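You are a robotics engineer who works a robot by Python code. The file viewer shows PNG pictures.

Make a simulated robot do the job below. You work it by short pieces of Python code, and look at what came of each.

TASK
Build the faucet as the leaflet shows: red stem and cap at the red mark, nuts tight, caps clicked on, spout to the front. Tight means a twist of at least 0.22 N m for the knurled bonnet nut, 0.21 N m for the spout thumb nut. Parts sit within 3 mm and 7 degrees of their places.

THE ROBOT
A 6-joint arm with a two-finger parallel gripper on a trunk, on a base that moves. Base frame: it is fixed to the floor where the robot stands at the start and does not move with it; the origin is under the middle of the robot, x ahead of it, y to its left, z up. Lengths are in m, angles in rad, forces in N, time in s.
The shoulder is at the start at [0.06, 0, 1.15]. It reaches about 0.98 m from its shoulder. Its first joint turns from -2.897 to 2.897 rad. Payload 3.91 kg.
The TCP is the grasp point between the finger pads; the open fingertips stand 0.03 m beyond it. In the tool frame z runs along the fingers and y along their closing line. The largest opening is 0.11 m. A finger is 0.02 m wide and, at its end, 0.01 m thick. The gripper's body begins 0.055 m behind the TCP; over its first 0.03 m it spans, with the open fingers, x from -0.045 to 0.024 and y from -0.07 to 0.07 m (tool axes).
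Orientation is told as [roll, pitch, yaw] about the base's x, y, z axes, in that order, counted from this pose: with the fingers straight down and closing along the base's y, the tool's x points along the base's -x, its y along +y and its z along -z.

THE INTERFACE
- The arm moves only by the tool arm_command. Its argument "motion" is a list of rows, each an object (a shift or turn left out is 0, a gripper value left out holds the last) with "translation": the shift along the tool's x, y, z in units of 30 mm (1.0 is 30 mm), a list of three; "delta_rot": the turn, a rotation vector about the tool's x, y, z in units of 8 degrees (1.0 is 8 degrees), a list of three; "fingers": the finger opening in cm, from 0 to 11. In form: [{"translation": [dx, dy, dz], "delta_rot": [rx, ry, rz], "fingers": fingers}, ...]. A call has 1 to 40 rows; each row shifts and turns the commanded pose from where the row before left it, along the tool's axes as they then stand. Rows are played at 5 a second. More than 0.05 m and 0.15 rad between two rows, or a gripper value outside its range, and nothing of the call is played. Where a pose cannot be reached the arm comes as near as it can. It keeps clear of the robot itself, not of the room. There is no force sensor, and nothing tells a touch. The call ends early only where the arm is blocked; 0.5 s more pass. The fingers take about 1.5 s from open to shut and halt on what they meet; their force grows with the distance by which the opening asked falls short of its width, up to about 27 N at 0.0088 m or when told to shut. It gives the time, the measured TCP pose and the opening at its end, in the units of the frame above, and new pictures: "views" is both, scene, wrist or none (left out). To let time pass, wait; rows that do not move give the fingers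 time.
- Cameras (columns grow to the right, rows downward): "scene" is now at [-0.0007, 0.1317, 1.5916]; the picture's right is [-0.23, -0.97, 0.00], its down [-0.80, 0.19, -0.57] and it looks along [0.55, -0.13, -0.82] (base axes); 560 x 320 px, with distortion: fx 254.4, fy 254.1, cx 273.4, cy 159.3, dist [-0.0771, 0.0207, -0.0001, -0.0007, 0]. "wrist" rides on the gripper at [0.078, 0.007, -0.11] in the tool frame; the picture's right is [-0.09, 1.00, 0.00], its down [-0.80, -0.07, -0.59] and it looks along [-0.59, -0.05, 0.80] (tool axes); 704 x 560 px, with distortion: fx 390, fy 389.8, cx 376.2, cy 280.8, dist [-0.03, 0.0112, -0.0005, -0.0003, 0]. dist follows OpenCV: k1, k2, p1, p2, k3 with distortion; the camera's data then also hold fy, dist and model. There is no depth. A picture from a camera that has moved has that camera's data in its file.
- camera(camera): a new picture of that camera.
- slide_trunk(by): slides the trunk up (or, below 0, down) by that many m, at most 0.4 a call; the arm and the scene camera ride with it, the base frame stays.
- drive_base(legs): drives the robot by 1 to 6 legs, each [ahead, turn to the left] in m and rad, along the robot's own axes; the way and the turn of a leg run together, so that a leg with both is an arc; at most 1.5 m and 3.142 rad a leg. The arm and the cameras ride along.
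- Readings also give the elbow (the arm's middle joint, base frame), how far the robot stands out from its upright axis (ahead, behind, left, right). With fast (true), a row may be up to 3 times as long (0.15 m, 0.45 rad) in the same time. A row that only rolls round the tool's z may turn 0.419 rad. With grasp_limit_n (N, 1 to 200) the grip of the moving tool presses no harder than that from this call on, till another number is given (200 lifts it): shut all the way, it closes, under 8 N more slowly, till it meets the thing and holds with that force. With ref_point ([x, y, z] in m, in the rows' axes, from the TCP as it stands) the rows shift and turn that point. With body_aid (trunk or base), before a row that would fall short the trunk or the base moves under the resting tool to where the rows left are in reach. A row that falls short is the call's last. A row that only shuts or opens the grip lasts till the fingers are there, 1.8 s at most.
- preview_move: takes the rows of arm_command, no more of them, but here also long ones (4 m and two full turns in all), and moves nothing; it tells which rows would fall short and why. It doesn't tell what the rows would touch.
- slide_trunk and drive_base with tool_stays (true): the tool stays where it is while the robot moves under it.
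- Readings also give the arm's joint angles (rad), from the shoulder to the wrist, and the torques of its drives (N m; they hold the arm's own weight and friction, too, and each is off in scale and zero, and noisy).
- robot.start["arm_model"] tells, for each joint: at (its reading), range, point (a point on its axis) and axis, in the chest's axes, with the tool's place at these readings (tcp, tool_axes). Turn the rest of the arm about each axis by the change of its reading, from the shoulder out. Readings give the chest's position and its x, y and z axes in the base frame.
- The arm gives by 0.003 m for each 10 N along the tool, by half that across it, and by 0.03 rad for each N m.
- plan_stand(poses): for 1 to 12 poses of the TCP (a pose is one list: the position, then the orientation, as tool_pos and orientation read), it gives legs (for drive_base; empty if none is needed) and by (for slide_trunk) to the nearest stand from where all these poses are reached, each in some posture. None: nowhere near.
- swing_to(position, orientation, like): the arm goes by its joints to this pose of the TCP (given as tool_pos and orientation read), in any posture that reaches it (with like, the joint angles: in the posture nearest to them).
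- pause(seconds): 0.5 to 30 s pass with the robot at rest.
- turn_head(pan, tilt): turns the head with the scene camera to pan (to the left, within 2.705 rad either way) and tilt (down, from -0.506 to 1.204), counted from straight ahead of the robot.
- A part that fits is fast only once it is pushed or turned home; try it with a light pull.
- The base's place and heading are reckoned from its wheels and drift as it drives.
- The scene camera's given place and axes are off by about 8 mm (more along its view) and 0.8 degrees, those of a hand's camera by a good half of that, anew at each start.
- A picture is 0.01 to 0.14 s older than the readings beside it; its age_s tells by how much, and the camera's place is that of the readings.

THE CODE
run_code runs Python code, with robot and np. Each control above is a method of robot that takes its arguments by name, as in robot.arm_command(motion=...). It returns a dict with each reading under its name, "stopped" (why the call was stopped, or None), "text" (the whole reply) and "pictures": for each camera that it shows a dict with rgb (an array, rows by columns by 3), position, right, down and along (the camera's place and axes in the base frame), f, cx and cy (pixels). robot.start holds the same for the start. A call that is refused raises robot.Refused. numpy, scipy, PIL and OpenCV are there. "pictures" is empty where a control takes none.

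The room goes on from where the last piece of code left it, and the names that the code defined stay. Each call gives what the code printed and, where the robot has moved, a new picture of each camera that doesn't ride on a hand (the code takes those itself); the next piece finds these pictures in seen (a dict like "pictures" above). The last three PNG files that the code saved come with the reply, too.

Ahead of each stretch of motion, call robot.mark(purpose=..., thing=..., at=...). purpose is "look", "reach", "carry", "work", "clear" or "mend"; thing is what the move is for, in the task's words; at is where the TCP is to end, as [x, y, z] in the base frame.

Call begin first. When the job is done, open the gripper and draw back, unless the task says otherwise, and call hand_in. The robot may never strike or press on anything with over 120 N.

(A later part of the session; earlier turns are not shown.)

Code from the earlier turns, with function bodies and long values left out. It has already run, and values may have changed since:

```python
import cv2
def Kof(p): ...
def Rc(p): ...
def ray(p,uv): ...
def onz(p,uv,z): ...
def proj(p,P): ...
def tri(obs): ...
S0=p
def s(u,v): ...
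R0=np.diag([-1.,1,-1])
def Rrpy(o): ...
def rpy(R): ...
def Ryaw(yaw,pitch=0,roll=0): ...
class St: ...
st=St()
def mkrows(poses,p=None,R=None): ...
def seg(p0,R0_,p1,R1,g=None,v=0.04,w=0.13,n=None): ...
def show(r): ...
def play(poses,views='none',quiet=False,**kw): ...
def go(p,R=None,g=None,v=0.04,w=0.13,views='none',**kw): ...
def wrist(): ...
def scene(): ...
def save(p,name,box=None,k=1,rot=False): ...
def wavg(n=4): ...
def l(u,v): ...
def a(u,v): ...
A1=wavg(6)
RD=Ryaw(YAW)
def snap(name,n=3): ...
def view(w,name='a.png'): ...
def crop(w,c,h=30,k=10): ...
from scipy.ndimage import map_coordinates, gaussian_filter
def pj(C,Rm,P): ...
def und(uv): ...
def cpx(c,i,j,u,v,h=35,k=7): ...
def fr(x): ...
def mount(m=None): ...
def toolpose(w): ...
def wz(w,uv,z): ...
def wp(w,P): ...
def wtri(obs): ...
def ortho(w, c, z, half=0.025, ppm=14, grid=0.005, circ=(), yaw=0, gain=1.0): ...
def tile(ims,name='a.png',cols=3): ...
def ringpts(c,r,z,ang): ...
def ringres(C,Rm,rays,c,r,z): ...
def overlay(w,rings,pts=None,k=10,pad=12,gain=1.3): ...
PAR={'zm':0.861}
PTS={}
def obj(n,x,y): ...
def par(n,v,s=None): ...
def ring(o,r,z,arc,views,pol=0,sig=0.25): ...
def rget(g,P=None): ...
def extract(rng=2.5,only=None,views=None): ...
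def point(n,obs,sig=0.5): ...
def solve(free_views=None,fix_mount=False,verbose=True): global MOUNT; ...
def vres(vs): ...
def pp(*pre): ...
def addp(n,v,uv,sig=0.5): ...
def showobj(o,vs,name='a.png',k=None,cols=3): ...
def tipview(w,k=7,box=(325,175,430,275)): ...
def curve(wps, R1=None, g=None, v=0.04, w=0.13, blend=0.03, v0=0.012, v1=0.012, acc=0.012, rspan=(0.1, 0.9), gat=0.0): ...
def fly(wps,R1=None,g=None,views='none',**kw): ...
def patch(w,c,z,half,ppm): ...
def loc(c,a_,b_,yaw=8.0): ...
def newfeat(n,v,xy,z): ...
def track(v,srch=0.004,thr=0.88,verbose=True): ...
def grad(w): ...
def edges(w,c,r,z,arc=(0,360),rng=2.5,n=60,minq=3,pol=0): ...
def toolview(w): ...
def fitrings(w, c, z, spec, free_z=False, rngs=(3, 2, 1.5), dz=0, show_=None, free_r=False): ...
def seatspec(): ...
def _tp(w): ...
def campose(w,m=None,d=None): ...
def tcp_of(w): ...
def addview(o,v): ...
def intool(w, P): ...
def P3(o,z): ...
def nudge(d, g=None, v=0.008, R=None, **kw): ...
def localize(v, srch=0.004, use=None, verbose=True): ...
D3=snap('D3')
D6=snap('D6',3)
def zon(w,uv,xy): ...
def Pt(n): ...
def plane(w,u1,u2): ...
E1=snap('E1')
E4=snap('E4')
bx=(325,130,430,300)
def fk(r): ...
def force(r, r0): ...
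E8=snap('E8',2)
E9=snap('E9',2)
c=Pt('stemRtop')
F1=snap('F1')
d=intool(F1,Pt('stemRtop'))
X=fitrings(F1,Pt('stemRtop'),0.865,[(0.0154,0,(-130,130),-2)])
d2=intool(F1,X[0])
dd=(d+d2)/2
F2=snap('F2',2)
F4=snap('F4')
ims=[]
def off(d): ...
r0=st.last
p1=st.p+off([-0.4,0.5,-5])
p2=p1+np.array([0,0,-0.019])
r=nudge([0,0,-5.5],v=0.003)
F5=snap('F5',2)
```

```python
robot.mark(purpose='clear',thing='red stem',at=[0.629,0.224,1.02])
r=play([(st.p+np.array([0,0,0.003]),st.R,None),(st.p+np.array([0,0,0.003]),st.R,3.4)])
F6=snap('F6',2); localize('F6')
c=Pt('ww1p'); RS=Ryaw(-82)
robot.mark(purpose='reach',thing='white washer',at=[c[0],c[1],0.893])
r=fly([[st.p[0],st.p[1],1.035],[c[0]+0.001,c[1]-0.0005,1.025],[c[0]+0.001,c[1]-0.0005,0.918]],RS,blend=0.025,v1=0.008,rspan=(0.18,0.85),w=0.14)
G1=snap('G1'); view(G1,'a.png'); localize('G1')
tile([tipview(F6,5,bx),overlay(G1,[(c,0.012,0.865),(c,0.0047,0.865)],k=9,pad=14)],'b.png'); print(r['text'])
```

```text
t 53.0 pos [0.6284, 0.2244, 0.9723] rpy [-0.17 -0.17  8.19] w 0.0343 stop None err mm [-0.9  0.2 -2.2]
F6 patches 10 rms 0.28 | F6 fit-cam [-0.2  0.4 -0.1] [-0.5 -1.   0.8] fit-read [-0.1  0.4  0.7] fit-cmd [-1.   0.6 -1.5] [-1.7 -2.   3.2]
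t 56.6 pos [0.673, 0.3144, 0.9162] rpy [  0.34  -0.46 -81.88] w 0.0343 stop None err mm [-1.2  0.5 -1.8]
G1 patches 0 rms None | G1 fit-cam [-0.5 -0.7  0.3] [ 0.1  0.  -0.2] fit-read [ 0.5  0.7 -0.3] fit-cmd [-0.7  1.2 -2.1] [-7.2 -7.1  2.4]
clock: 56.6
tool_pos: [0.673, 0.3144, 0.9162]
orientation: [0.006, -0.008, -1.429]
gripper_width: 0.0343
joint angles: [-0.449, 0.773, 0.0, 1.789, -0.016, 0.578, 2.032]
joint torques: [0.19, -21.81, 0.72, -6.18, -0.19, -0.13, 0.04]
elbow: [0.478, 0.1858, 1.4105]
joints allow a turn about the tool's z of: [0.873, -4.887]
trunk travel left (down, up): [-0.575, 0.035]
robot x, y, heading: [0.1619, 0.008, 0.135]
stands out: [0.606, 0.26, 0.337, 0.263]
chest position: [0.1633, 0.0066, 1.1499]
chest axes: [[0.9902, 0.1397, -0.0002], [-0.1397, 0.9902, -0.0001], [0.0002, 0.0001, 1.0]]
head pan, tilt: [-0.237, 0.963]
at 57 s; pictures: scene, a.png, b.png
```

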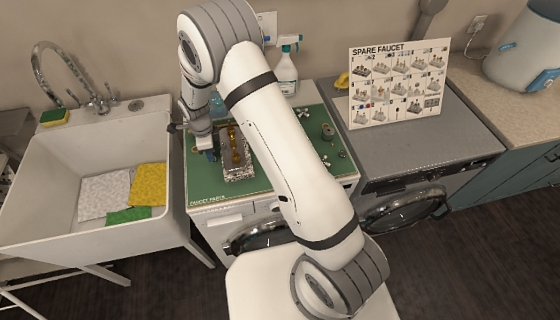

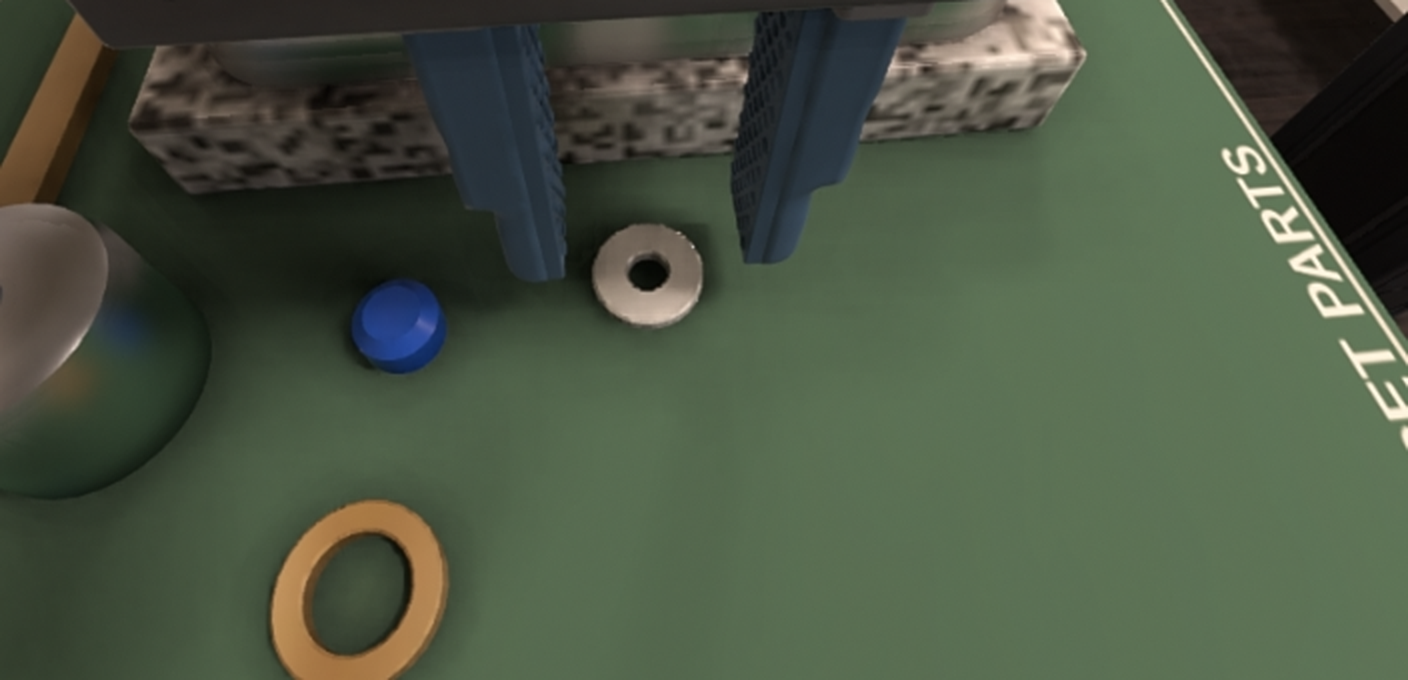

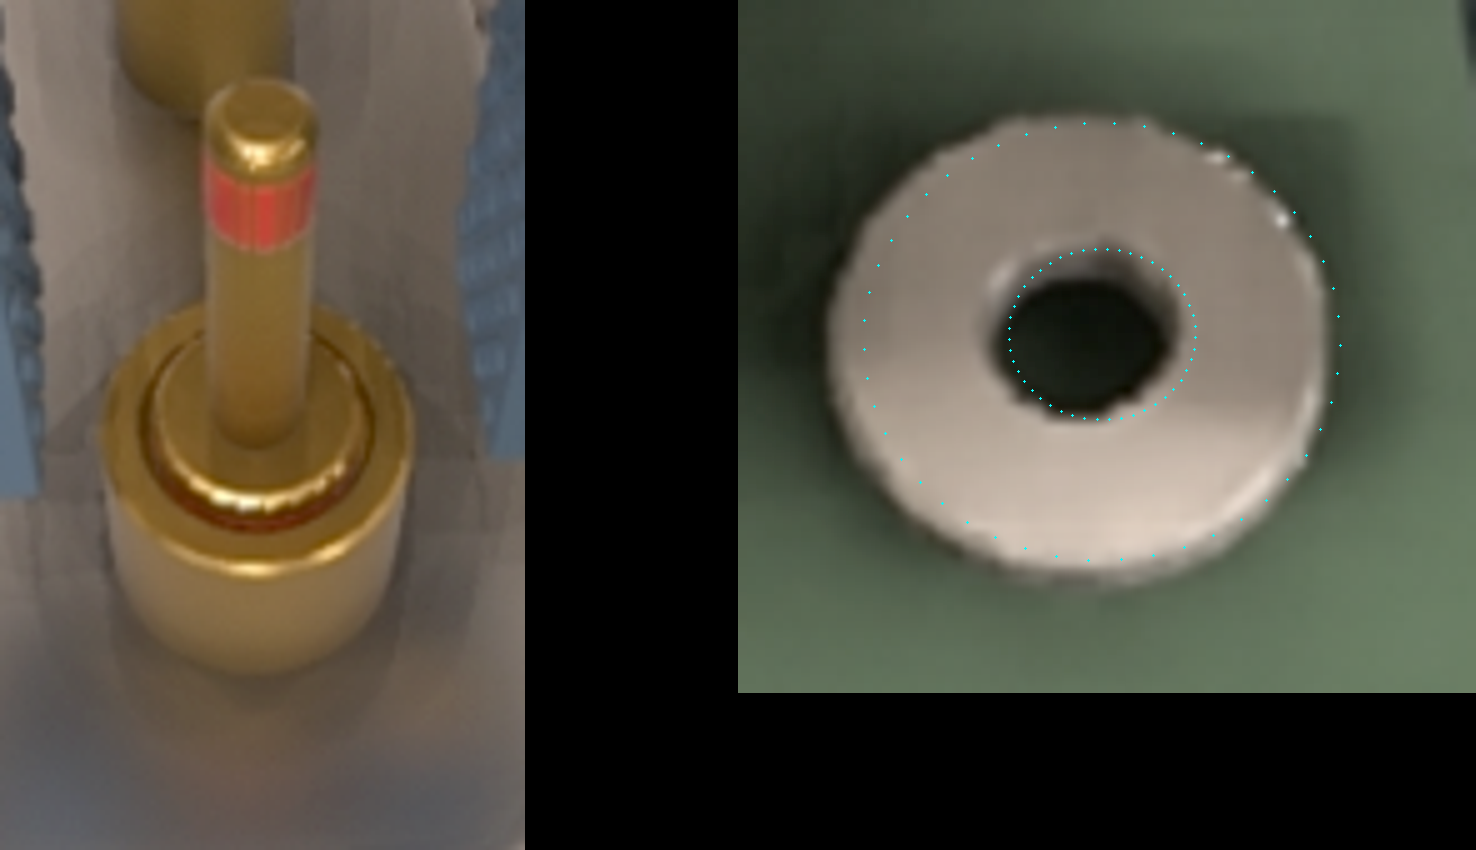

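```python
c=Pt('ww1p'); del PTS['ww1p']
for k in 'XYZ': del PAR['ww1p.'+k]
obj('ww1',c[0],c[1]); par('ww.r',0.0125); par('ww.ri',0.0046); par('ww.h',0.003); par('zw',0.8622)
vs=['C1','C2','C6','F1','F4','G1']
ring('ww1','ww.r','zw+ww.h',(100,260),vs,-1); ring('ww1','ww.r','zw',(-80,80),vs,-1,0.4)
ring('ww1','ww.ri','zw+ww.h',(-70,70),vs,1); ring('ww1','ww.ri','zw',(110,250),vs,1,0.4)
addp('capB','G1',a(387,314),0.6)
extract(4,only=['ww1']); solve(); extract(2,only=['ww1']); solve(); pp('ww','zw','zm','capB','v','zv'); vres(['G1','F1','F4'])
showobj('ww1',['C6','F1','G1'])
print(intool(G1,P3('ww1','zw')))
```

```text
chi2 651.1 n 2379 mount [-1.1339  0.8237 -1.291  -0.8151 -8.4197 -5.53  ] +- [0.33 0.21 0.42 1.38 1.15 0.85] F [0.8092 9.1703]
chi2 637.3 n 2373 mount [-1.1514  0.8116 -1.2814 -0.7578 -8.3598 -5.4996] +- [0.33 0.21 0.42 1.38 1.15 0.85] F [0.8057 9.1665]
zm 861.76±0.55, ww2p.X 855.43±0.48, ww2p.Y 31.93±0.37, ww2p.Z 863.57±0.63, capB.X 725.50±0.37, capB.Y 330.36±0.27, capB.Z 872.38±0.59, vR.x 628.77±0.27, vR.y 224.56±0.16, zv 932.60±0.44, v.r 13.57±0.06, v.ri 9.57±0.05, vB.x 747.53±0.29, vB.y 242.93±0.17, ww1.x 673.37±0.30, ww1.y 314.22±0.22, ww.r 12.34±0.04, ww.ri 4.55±0.04, ww.h 0.27±0.17, zw 865.20±0.51
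G1 fit-cam [-1.3 -1.2 -0.3] [-0.1  0.3  0. ] fit-read [-0.3  0.1 -0.9] fit-cmd [-1.4  0.6 -2.7] [-7.4 -6.8  2.6]
F1 fit-cam [ 0.2 -0.3  0.4] [-1.4  0.8  0.3] fit-read [-0.5 -0.5 -0.2] fit-cmd [-1.1 -0.  -1.4] [-2.  -1.3  2.9]
F4 fit-cam [-0.1  1.1  0.8] [-0.1  0.   0.2] fit-read [-0.4 -0.2  0.5] fit-cmd [-2.2  0.2 -1.3] [-0.9 -1.7  4. ]
[ -0.08   0.32 -50.12]
at 57 s; pictures: a.png
```

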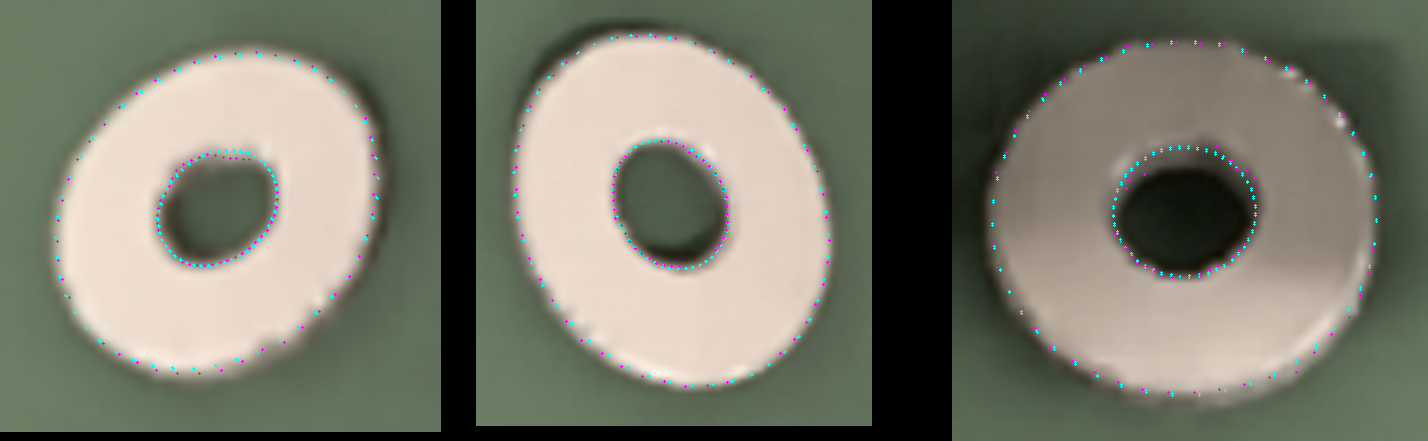

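```python
r0=st.last
r=fly([st.p+off([-0.1,0.3,0])+np.array([0,0,-0.0232])],RS,v=0.012,v0=0.01,v1=0.005); print(force(r,r0))
G2=snap('G2',2)
r=play([(st.p,st.R,0)],grasp_limit_n=10)
assert 0.023<r['gripper_width']<0.026
robot.mark(purpose='carry',thing='white washer onto the red stem',at=[0.629,0.2245,0.965])
r=fly([[st.p[0],st.p[1],1.03],[0.630,0.224,1.035],[0.630,0.224,1.02]],RS,blend=0.03,v0=0.008,v1=0.006)
G4=snap('G4'); view(G4,'a.png'); localize('G4'); ims=[]
def wwspec(): return [(PAR['ww.r'],0,(125,235),-1),(PAR['ww.r'],0,(-55,55),-1),(PAR['ww.ri'],0,(-70,70),1)]
print(fitrings(toolview(G2),(0,0),-0.027,wwspec(),True,show_=ims),fitrings(toolview(G4),(0,0),-0.027,wwspec(),True,show_=ims),fitrings(toolview(G4),(0,0),-0.027,wwspec()))
tile(ims+[tipview(G4,5,bx)],'b.png')
```

```text
t 57.6 pos [0.6739, 0.3142, 0.8921] rpy [  0.29  -0.46 -81.76] w 0.0343 stop None err mm [-0.5  0.2 -2.7]
(array([-0.1, -0.1,  0.5]), array([-0.04, -0.29,  0.05,  0.11, -0.02,  0.  ,  0.08]))
t 59.1 pos [0.6749, 0.3148, 0.8941] rpy [  0.29  -0.34 -81.88] w 0.0242 stop None err mm [ 0.5  0.8 -0.7]
t 61.5 pos [0.6289, 0.225, 1.0179] rpy [  0.23  -0.34 -81.76] w 0.0242 stop None err mm [-1.1  1.  -2.1]
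G4 patches 12 rms 0.48 | G4 fit-cam [-0.5 -1.1 -0.6] [-0.4  1.1  0.5] fit-read [ 0.3 -0.7  0.5] fit-cmd [-0.8  0.3 -1.6] [-6.8 -3.6  4.6]
(array([ 0.0001, -0.0006, -0.0267]), 0.26, 70) (array([-0.0012, -0.0002, -0.0251]), 0.41, 59) (array([-0.0002, -0.0003, -0.027 ]), 0.48, 62)
at 61 s; pictures: scene, a.png, b.png
```

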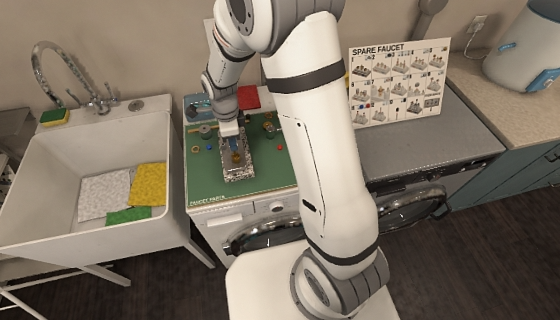

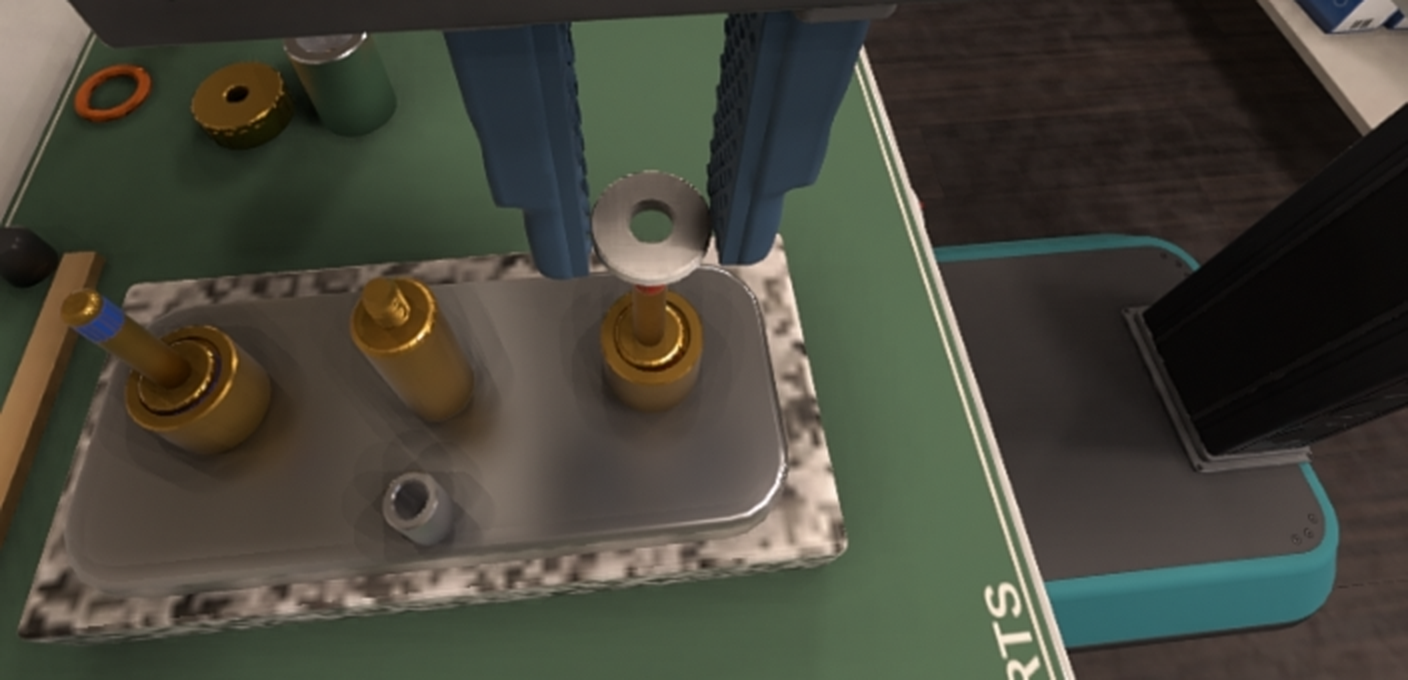

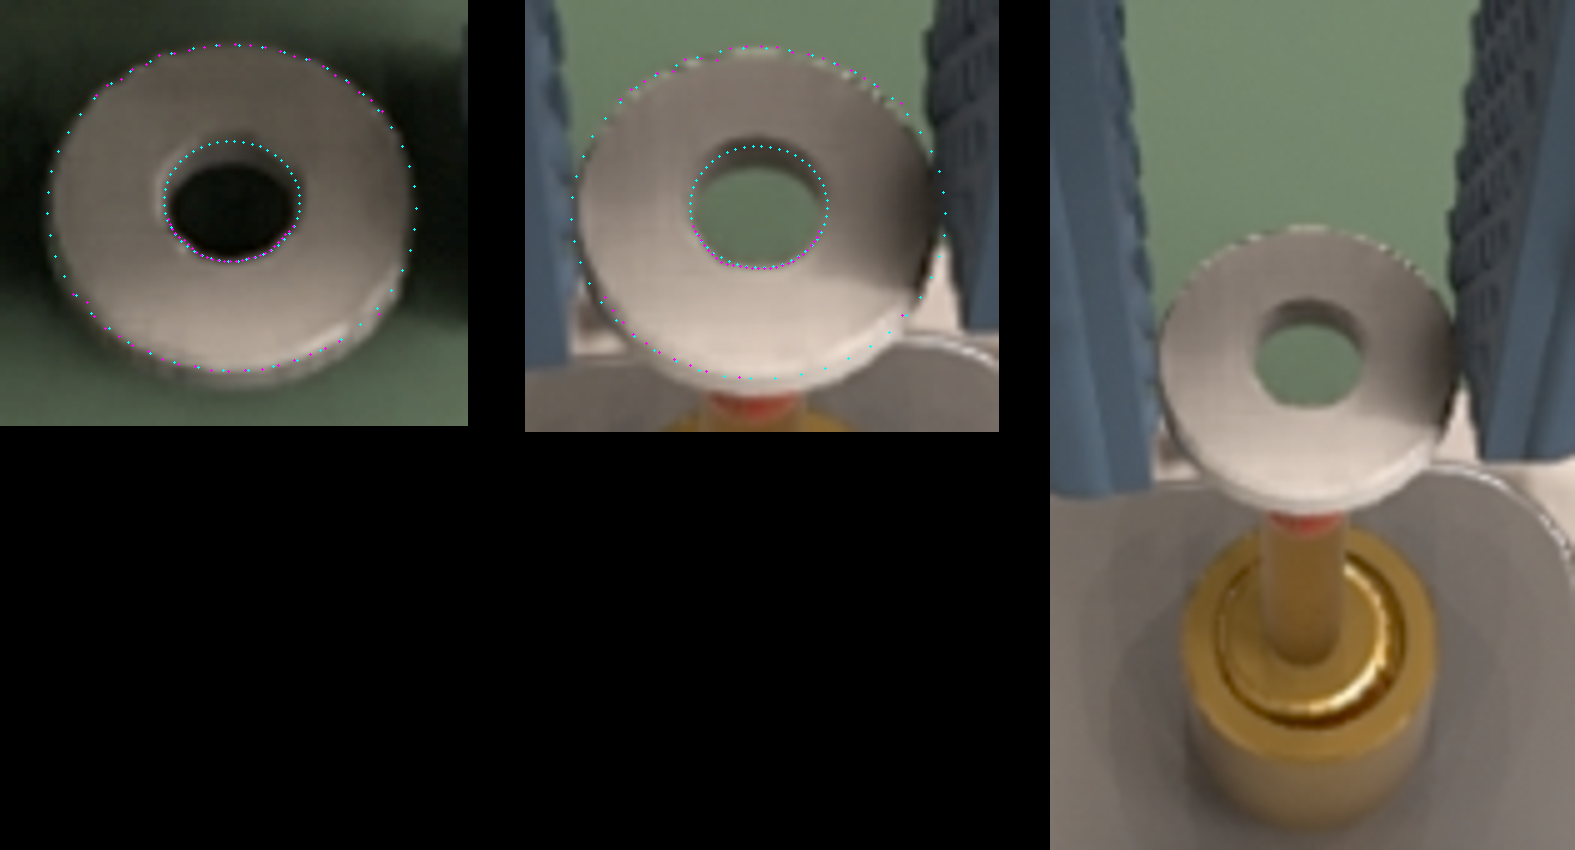

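```python
addp('sock','G4',a(411,496),0.8); addp('stud','G4',a(380,296),0.7); addp('nut2','G4',a(236,94),0.6); addp('oring','G4',a(112,93),0.7)
ring('vR','v.r','zv',(95,150),['G4','F6'],-2,0.35); ring('vR','v.r','zv',(210,265),['G4','F6'],-2,0.35)
ring('vB','v.r','zv',(95,150),['G4'],-2,0.35); ring('vB','v.r','zv',(215,265),['G4'],-2,0.35)
extract(2.5,views=['G4','F6']); solve(); pp('v','zv','sock','stud','zm','nut2'); vres(['G4','F6'])
def lateral(w,c,r,z0,z1,rng=0.0015,ims=None):
    # plane (n, d) that holds the axis of an upright cylinder seen between heights z0 and z1
    C,_=campose(w); u=np.array(c[:2])-C[:2]; u/=np.linalg.norm(u); n=np.array([-u[1],u[0]])
    t=np.arange(-r-rng-0.001,r+rng+0.001,0.00005); zz=np.linspace(z1,z0,25); tt,ZZ=np.meshgrid(t,zz)
    uv=wp(w,np.c_[c[0]+n[0]*tt.ravel(),c[1]+n[1]*tt.ravel(),ZZ.ravel()]).astype(np.float32).reshape(len(zz),len(t),2)
    I=cv2.remap(w['rgb'].astype(np.float32),uv[...,0],uv[...,1],cv2.INTER_CUBIC); G=np.linalg.norm(np.gradient(gaussian_filter(I,(0,2,0)),axis=1),axis=2).mean(0)
    e=[t[np.argmax(G*(np.abs(t-sg*r)<rng))] for sg in (-1,1)]
    if ims is not None:
        im=np.ascontiguousarray(np.repeat(np.repeat(I.clip(0,255).astype(np.uint8),4,0),1,1))
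        for q in e: im[::3,np.argmin(abs(t-q))]=(0,255,255)
        ims.append(im)
    return n,n@np.array(c[:2])+np.mean(e),(e[1]-e[0])/2,np.mean(e)
def axis_from(ls): return np.linalg.lstsq(np.array([l_[0] for l_ in ls]),np.array([l_[1] for l_ in ls]),rcond=None)[0]
ims=[]; cR=P3('vR','zv'); cB=P3('vB','zv')
l1=lateral(F6,cR,0.004,0.955,0.970,ims=ims); l2=lateral(G4,cR,0.004,0.950,0.962,ims=ims); print(l1[2:],l2[2:]); sR=axis_from([l1,l2]); print('red axis',sR,(sR-cR[:2])*1e3)
localize('E9')
l3=lateral(E9,cB,0.004,0.955,0.970,ims=ims); l4=lateral(G4,cB,0.004,0.955,0.970,ims=ims); l5=lateral(F1,cB,0.004,0.955,0.965,ims=ims); print(l3[2:],l4[2:],l5[2:]); sB=axis_from([l3,l4,l5]); print('blue axis',sB,(sB-cB[:2])*1e3)
print('top z',zon(G4,a(82,304),sB),zon(E9,(703-((703-430+1)+ (786-525)/5),339-((339-300+1)+147/5)),sB) if 0 else '')
print('stem in tool',intool(G4,[*sR,0.976]), 'washer',fitrings(toolview(G4),(0,0),-0.0267,[wwspec()[0],wwspec()[2]]))
tile(ims,'a.png',cols=5)
```

```text
chi2 710.6 n 2464 mount [ -0.9913   1.1287  -1.12    -2.3376 -10.0243  -5.9877] +- [0.28 0.17 0.39 1.09 0.95 0.79] F [0.7959 9.1541]
zm 862.07±0.51, sock.X 682.68±0.28, sock.Y 267.07±0.22, sock.Z 930.78±0.53, vR.x 628.92±0.24, vR.y 224.64±0.15, zv 932.34±0.40, v.r 13.40±0.05, v.ri 9.64±0.04, vB.x 747.72±0.26, vB.y 243.00±0.16, stud.X 688.77±0.30, stud.Y 233.91±0.21, stud.Z 970.06±0.68, nut2.X 808.69±0.62, nut2.Y 109.61±0.52, nut2.Z 876.23±1.00
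G4 fit-cam [-0.  -0.8 -0.3] [ 0.7  1.2 -1.1] fit-read [ 0.7 -0.4  0.9] fit-cmd [-0.4  0.6 -1.2] [-5.7 -3.5  2.9]
F6 fit-cam [-0.2  0.3  0. ] [ 0.8 -0.7  0.3] fit-read [-0.1  0.3  0.8] fit-cmd [-1.   0.5 -1.4] [-0.4 -1.7  2.8]
(np.float64(0.004024999999999976), np.float64(2.4999999999960817e-05)) (np.float64(0.004074999999999975), np.float64(0.0009249999999999554))
red axis [0.6298 0.2247] [0.9233 0.0615]
E9 patches 6 rms 0.19 | E9 fit-cam [ 1.2 -0.9  0.1] [-1.6 -0.7  0.2] fit-read [-0.7 -0.2  0.1] fit-cmd [-0.6  1.3 -1.1] [-1.9 -1.   3.3]
(np.float64(0.003949999999999976), np.float64(0.00014999999999996006)) (np.float64(0.003999999999999976), np.float64(0.00034999999999995885)) (np.float64(0.004074999999999975), np.float64(2.4999999999960817e-05))
blue axis [0.7477 0.2432] [-0.0377  0.2339]
top z [0.7475 0.2428 0.9769] 
stem in tool [ -0.37   0.13 -42.77] washer (array([-0.0003, -0.0002, -0.0267]), 0.49, 48)
at 61 s; pictures: a.png
```

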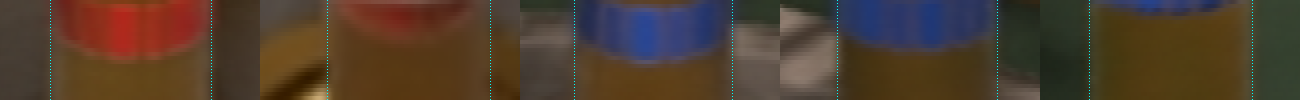

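```python
r=nudge([-0.05,0.33,-11.5],v=0.006)
G5=snap('G5',2); localize('G5'); print('stem in tool',intool(G5,[*sR,0.976]))
tile([tipview(G5,8,(335,165,420,270))],'a.png')
```

```text
t 62.3 pos [0.6295, 0.2241, 1.0081] rpy [  0.23  -0.34 -81.76] w 0.0242 stop None err mm [-0.8  0.  -0.4]
G5 patches 11 rms 0.73 | G5 fit-cam [-0.8 -0.6 -0.6] [0.7 1.4 0.8] fit-read [ 0.7  0.9 -0.6] fit-cmd [-0.2  0.9 -1. ] [-6.  -4.5  4.1]
stem in tool [  0.04  -0.47 -31.46]
at 62 s; pictures: scene, a.png
```

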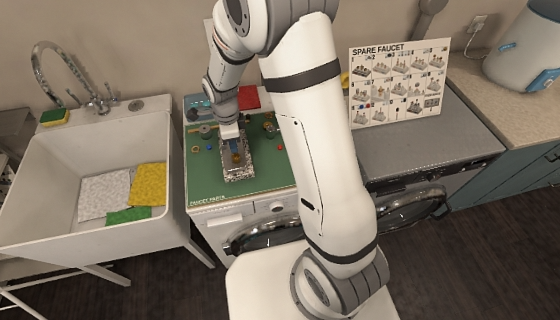

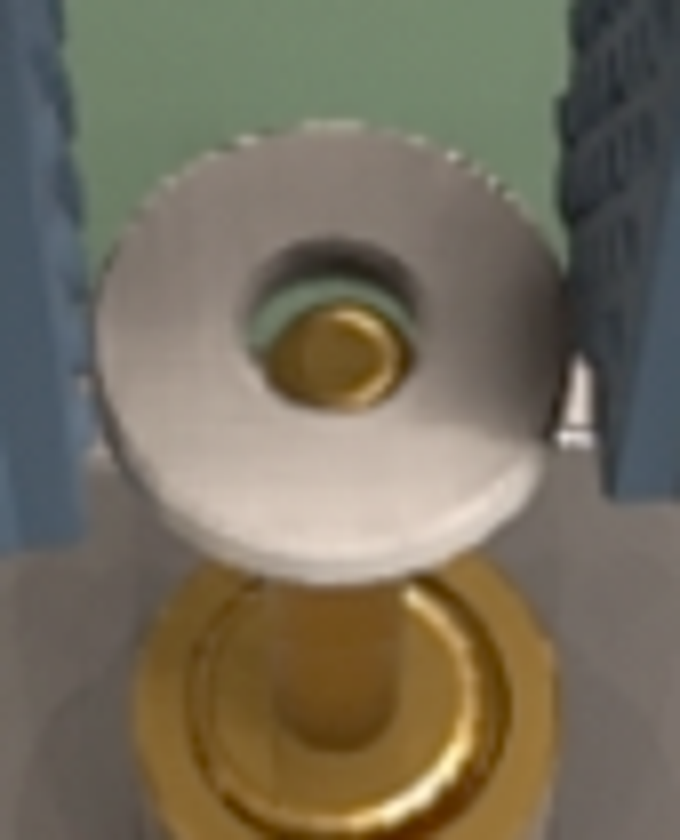

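```python
r0=st.last
p1=st.p+off([0.25,-0.3,-1]); p2=p1+np.array([0,0,-0.008]); p3=p2+np.array([0,0,-0.033])
r=play(seg(st.p,st.R,p1,st.R,n=1)+seg(p1,st.R,p2,st.R,n=2)+seg(p2,st.R,p3,st.R,n=4)); print(force(r,r0))
G6=snap('G6',2); localize('G6'); print(tcp_of(G6)[0],'stem in tool',intool(G6,[*sR,0.9345]))
tile([tipview(G6,7,(335,165,420,290))],'a.png')
```

```text
t 64.1 pos [0.6288, 0.2254, 0.9653] rpy [  0.34  -0.34 -81.76] w 0.0242 stop None err mm [-1.3  1.6 -1.2]
(array([-0.4, -0.8, -1.4]), array([ 0.41,  0.76,  0.05,  0.81,  0.03,  0.14, -0.03]))
G6 patches 6 rms 0.73 | G6 fit-cam [-0.1 -1.6  0.4] [ 0.1 -0.1  0.1] fit-read [ 0.5 -0.5  0.2] fit-cmd [-0.8  1.1 -1. ] [-6.1 -6.1  3.9]
[0.6293 0.2249 0.9655] stem in tool [  0.11   0.36 -30.99]
at 64 s; pictures: scene, a.png
```

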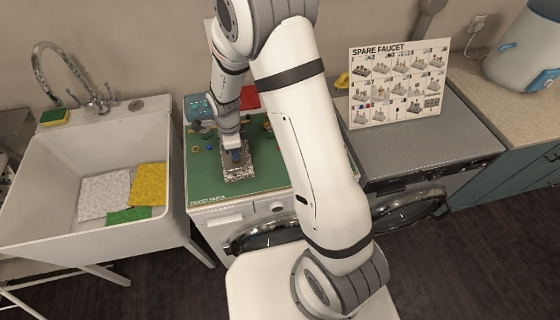

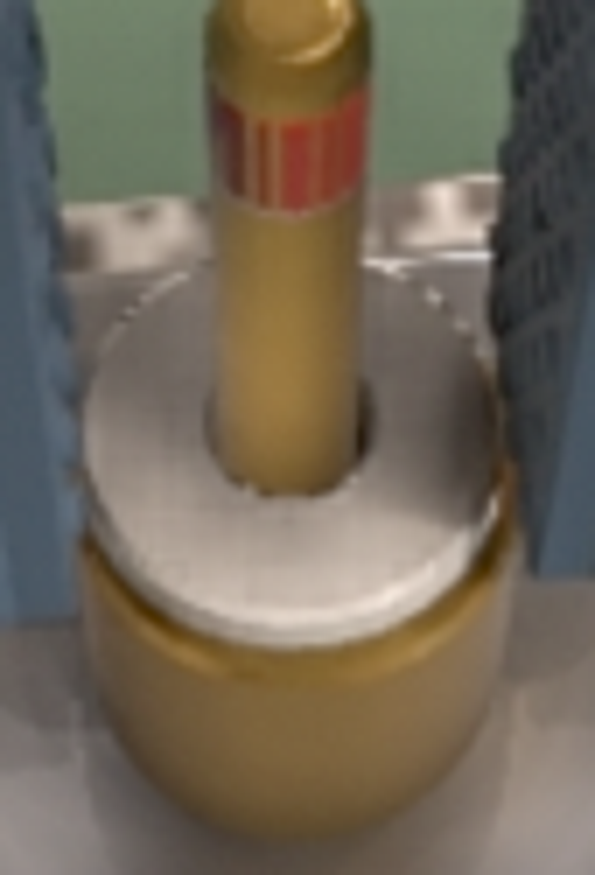

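```python
robot.mark(purpose='clear',thing='white washer on the red stem',at=[0.63,0.224,1.03])
r=play([(st.p,st.R,3.4)])
G7=snap('G7',2); localize('G7')
print('bottle front',[wz(D6,a(*q),0.858).round(3) for q in [(985,8),(1040,27),(1100,33),(1150,27),(1183,5)]])
print('bottle (scene)',[onz(S0,s(*q),0.858).round(3) for q in [(500,375),(555,388),(605,370)]])
c=Pt('rodh'); ims=[]; ls=[]
for w,z0,z1 in ((D6,0.94,0.955),(E4,0.91,0.925),(E1,0.895,0.905),(D3,0.90,0.91),(D6,0.895,0.905),(A1,0.90,0.915)):
    l_=lateral(w,c,0.003,z0,z1,rng=0.0022,ims=ims); ls.append(l_); print(z0,np.round(l_[2:],4))
print(axis_from(ls),c,Pt('ww2p'))
# shape of the gripper body from the picture: rail end corner and white shell
T,Rm=mount()
for n,uv in dict(rail_lo=(300,345),rail_hi=(300,425)).items():
    d=Rm@und([uv])[0]; print(n,[(T+d*(x_-T[0])/d[0]).round(3) for x_ in (0.012,0.018,0.024)])
tile(ims,'a.png',cols=6); save(seen['scene'],'b.png',box=(170,10,330,170),k=6)
```

```text
t 64.9 pos [0.629, 0.2254, 0.965] rpy [  0.23  -0.34 -81.76] w 0.0346 stop None err mm [-1.1  1.6 -1.5]
G7 patches 5 rms 0.72 | G7 fit-cam [-0.1 -1.4  0.6] [-0.1  0.3  0.2] fit-read [ 0.5 -0.4  0.4] fit-cmd [-0.5  1.2 -1.1] [-6.1 -4.9  3.8]
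bottle front [array([1.001, 0.072, 0.858]), array([0.989, 0.047, 0.858]), array([0.987, 0.017, 0.858]), array([ 0.993, -0.01 ,  0.858]), array([ 1.011, -0.033,  0.858])]
bottle (scene) [array([0.995, 0.052, 0.858]), array([0.964, 0.006, 0.858]), array([ 0.979, -0.043,  0.858])]
0.94 [0.0034 0.0003]
0.91 [0.0033 0.0003]
0.895 [ 0.0034 -0.0001]
0.9 [0.0034 0.0003]
0.895 [0.0033 0.0004]
0.9 [0.0033 0.0001]
[0.8596 0.0612] [0.8593 0.0611 0.8835] [0.8556 0.0317 0.8639]
rail_lo [array([ 0.012, -0.017, -0.048]), array([ 0.018, -0.014, -0.054]), array([ 0.024, -0.012, -0.06 ])]
rail_hi [array([ 0.012, -0.013, -0.069]), array([ 0.018, -0.011, -0.073]), array([ 0.024, -0.009, -0.077])]
at 65 s; pictures: scene, a.png, b.png
```

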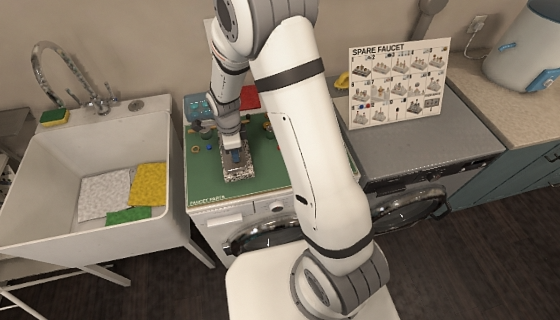

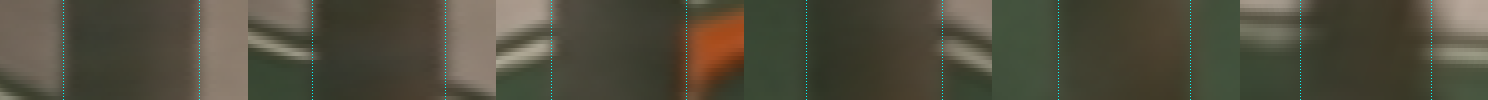

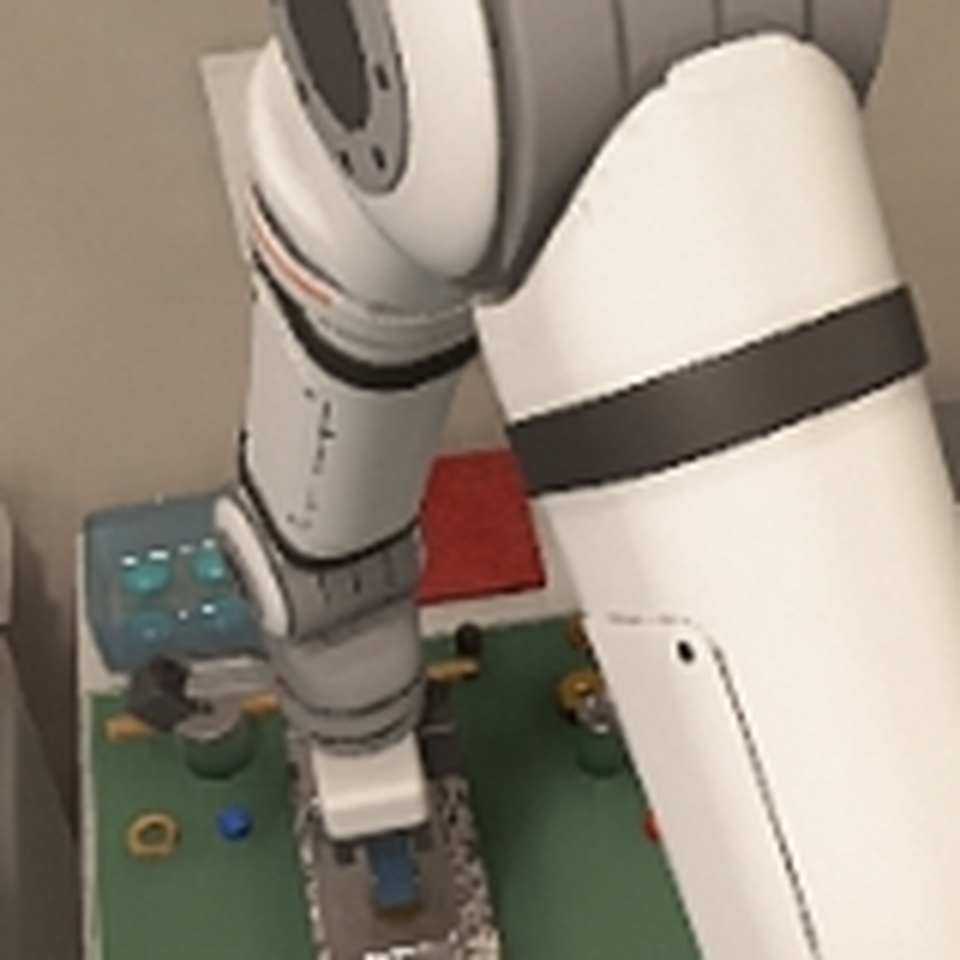

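```python
c=Pt('ww2p'); RS2=Ryaw(-90)
robot.mark(purpose='reach',thing='second white washer',at=[c[0],c[1]-0.003,0.893])
r=fly([[st.p[0],st.p[1],1.045],[c[0]+0.0005,c[1]-0.004,1.04],[c[0]+0.0005,c[1]-0.004,0.925]],RS2,blend=0.028,v1=0.008)
H1=snap('H1'); view(H1,'a.png'); localize('H1')
tile([tipview(G7,5,bx),overlay(H1,[(c,0.0123,0.8654),(c,0.0046,0.8654)],k=9,pad=14)],'b.png')
print('rod in tool',intool(H1,[0.8596,0.0612,0.9645]))
```

```text
t 68.2 pos [0.8553, 0.0287, 0.9239] rpy [  0.06  -0.46 -89.95] w 0.0346 stop None err mm [-0.8  1.  -1.1]
H1 patches 0 rms None | H1 fit-cam [-0.6  0.1  0.7] [-0.3  0.6  0.8] fit-read [ 0.6 -0.1 -0.7] fit-cmd [-0.2  0.9 -1.8] [-7.7 -1.6 -0. ]
rod in tool [-32.26   3.77  41.55]
at 68 s; pictures: scene, a.png, b.png
```

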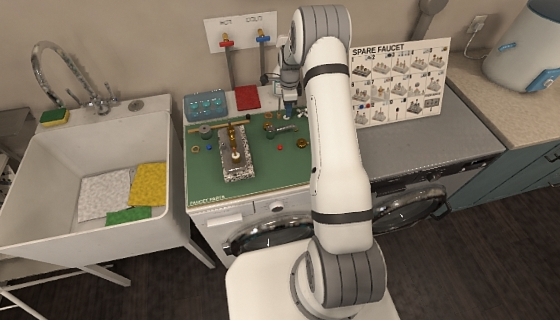

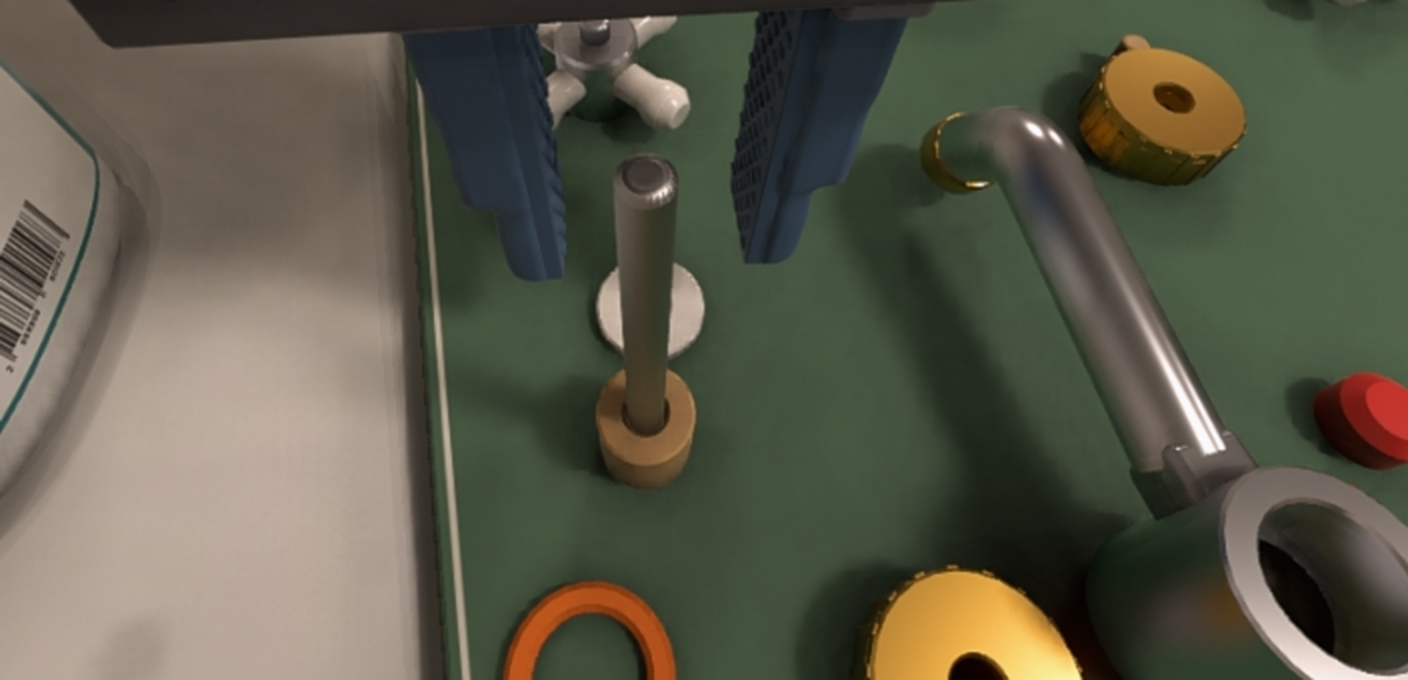

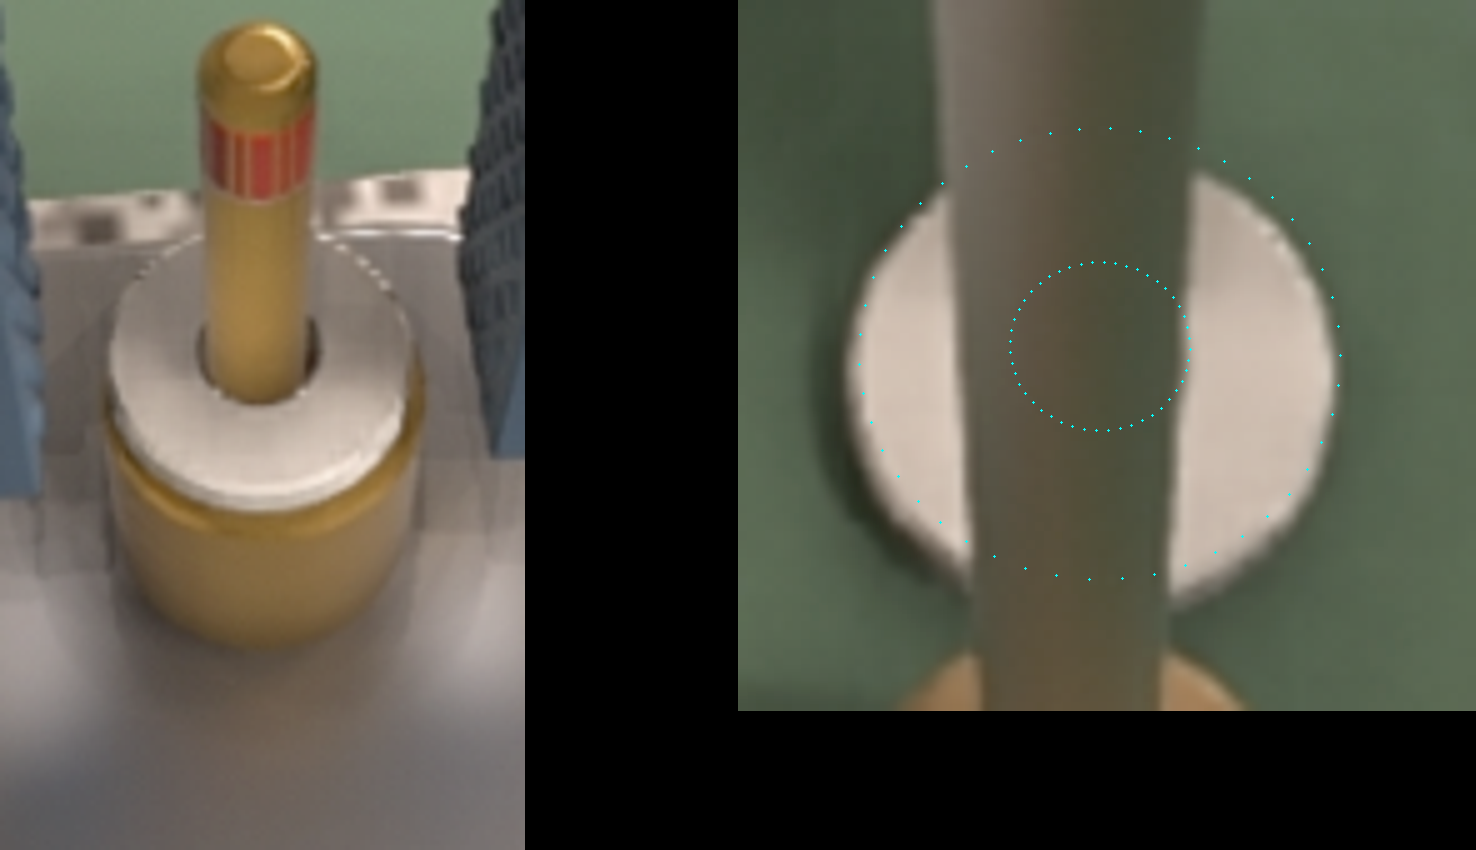

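```python
c=Pt('ww2p'); del PTS['ww2p']
for k in 'XYZ': del PAR['ww2p.'+k]
obj('ww2',c[0]-0.0003,c[1]+0.0005)
vs=['E1','D6','E4','D3','B1']
ring('ww2','ww.r','zw+ww.h',(100,260),vs,-1); ring('ww2','ww.r','zw',(-80,80),['D6','E4','D3','B1'],-1,0.6)
ring('ww2','ww.r','zw',(45,135),['H1'],-1,0.35); ring('ww2','ww.r','zw',(-135,-45),['H1'],-1,0.35)
addp('nut1','H1',a(1174,97),0.7); addp('rodh','H1',a(646,413),0.8); addp('cross2','H1',a(593,20),2.0)
point('rodtop',[('D6',a(1245,94)),('H1',a(645,174))],0.8)
extract(4,only=['ww2']); solve(); extract(2,only=['ww2']); solve(); pp('ww','zw','zm','rod'); vres(['H1'])
print('washer',intool(H1,P3('ww2','zw')),'rod top',intool(H1,Pt('rodtop')))
showobj('ww2',['E1','D6','H1'])
```

```text
chi2 802.9 n 2802 mount [ -1.0419   1.1857  -0.9429  -2.884  -10.2163  -6.2109] +- [0.23 0.15 0.34 0.93 0.83 0.72] F [0.7621 9.0995]
chi2 799.9 n 2802 mount [ -1.043    1.1822  -0.9408  -2.8849 -10.1962  -6.2035] +- [0.23 0.15 0.34 0.93 0.83 0.72] F [0.7616 9.099 ]
zm 861.97±0.43, rodh.X 859.44±0.35, rodh.Y 61.62±0.34, rodh.Z 883.61±0.55, ww1.x 673.72±0.21, ww1.y 314.24±0.19, ww.r 12.35±0.03, ww.ri 4.56±0.03, ww.h 0.26±0.11, zw 864.55±0.38, ww2.x 855.98±0.27, ww2.y 32.14±0.26, rodtop.X 859.77±0.34, rodtop.Y 61.31±0.60, rodtop.Z 965.32±0.82
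H1 fit-cam [-0.7 -0.2  0.7] [-0.7  0.8  0.5] fit-read [ 0.5 -0.4 -0.7] fit-cmd [-0.3  0.6 -1.8] [-8.1 -1.4 -0.4]
washer [ -4.28   0.06 -58.57] rod top [-32.62   3.98  42.42]
at 68 s; pictures: a.png
```

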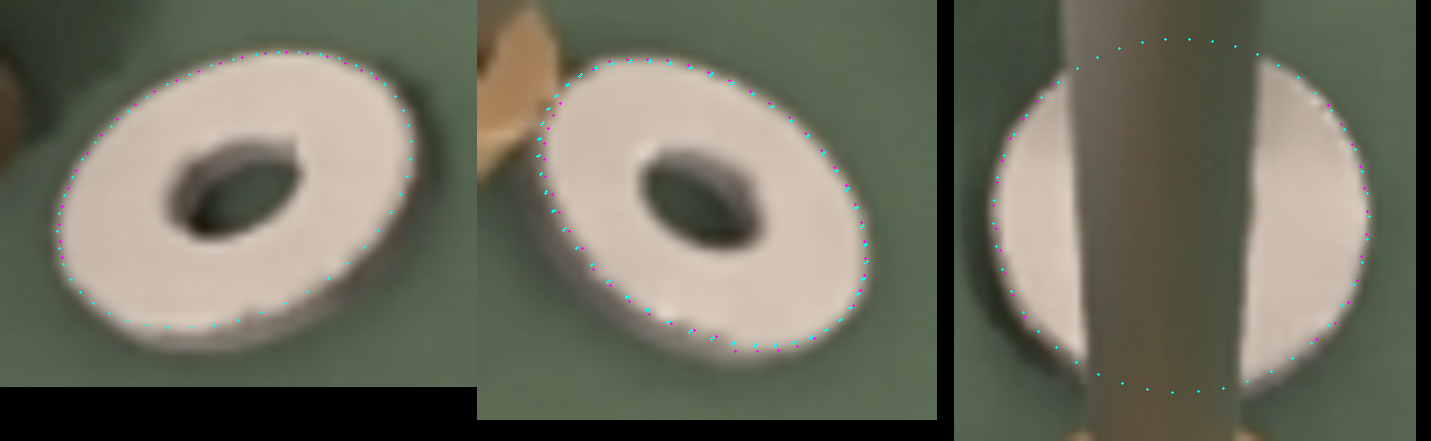

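```python
r0=st.last
r=fly([st.p+off([-1.0,0.05,0])+np.array([0,0,-0.0315])],RS2,v=0.012,v0=0.01,v1=0.005); print(force(r,r0))
H2=snap('H2',2)
r=play([(st.p,st.R,0)],grasp_limit_n=10)
assert 0.023<r['gripper_width']<0.026
robot.mark(purpose='carry',thing='white washer onto the blue stem',at=[0.7477,0.240,0.965])
r=fly([[st.p[0],st.p[1],1.04],[0.748,0.2395,1.04],[0.748,0.2395,1.019]],RS2,blend=0.03,v0=0.008,v1=0.006)
H4=snap('H4'); view(H4,'a.png'); localize('H4'); ims=[]
print(fitrings(toolview(H4),(-0.003,0),-0.027,[wwspec()[0],wwspec()[2]],show_=ims))
print('stem in tool',intool(H4,[*sB,0.976]))
tile(ims+[tipview(H2,5,bx),tipview(H4,5,bx)],'b.png')
```

```text
t 69.3 pos [0.8559, 0.0308, 0.8938] rpy [  0.06  -0.46 -89.95] w 0.0346 stop None err mm [-0.3  2.1  0.3]
(array([-0.8, -0. ,  1.9]), array([ 0.01, -1.39,  0.07,  0.77,  0.01,  0.  , -0.03]))
t 70.6 pos [0.8557, 0.029, 0.8936] rpy [  0.06  -0.11 -89.84] w 0.0242 stop None err mm [-0.5  0.3  0.1]
t 73.4 pos [0.745, 0.2398, 1.018] rpy [  0.06  -0.11 -89.84] w 0.0242 stop None err mm [-3.   0.3 -1. ]
H4 patches 7 rms 0.7 | H4 fit-cam [ 0.4 -0.5  1.2] [ 1.2 -0.5  0.1] fit-read [1.4 1.2 0.2] fit-cmd [-1.6  1.5 -0.8] [-2.3 -2.1  0.7]
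(array([-0.0039, -0.0001, -0.027 ]), 0.64, 46)
stem in tool [ -2.38   1.16 -42.19]
at 73 s; pictures: scene, a.png, b.png
```

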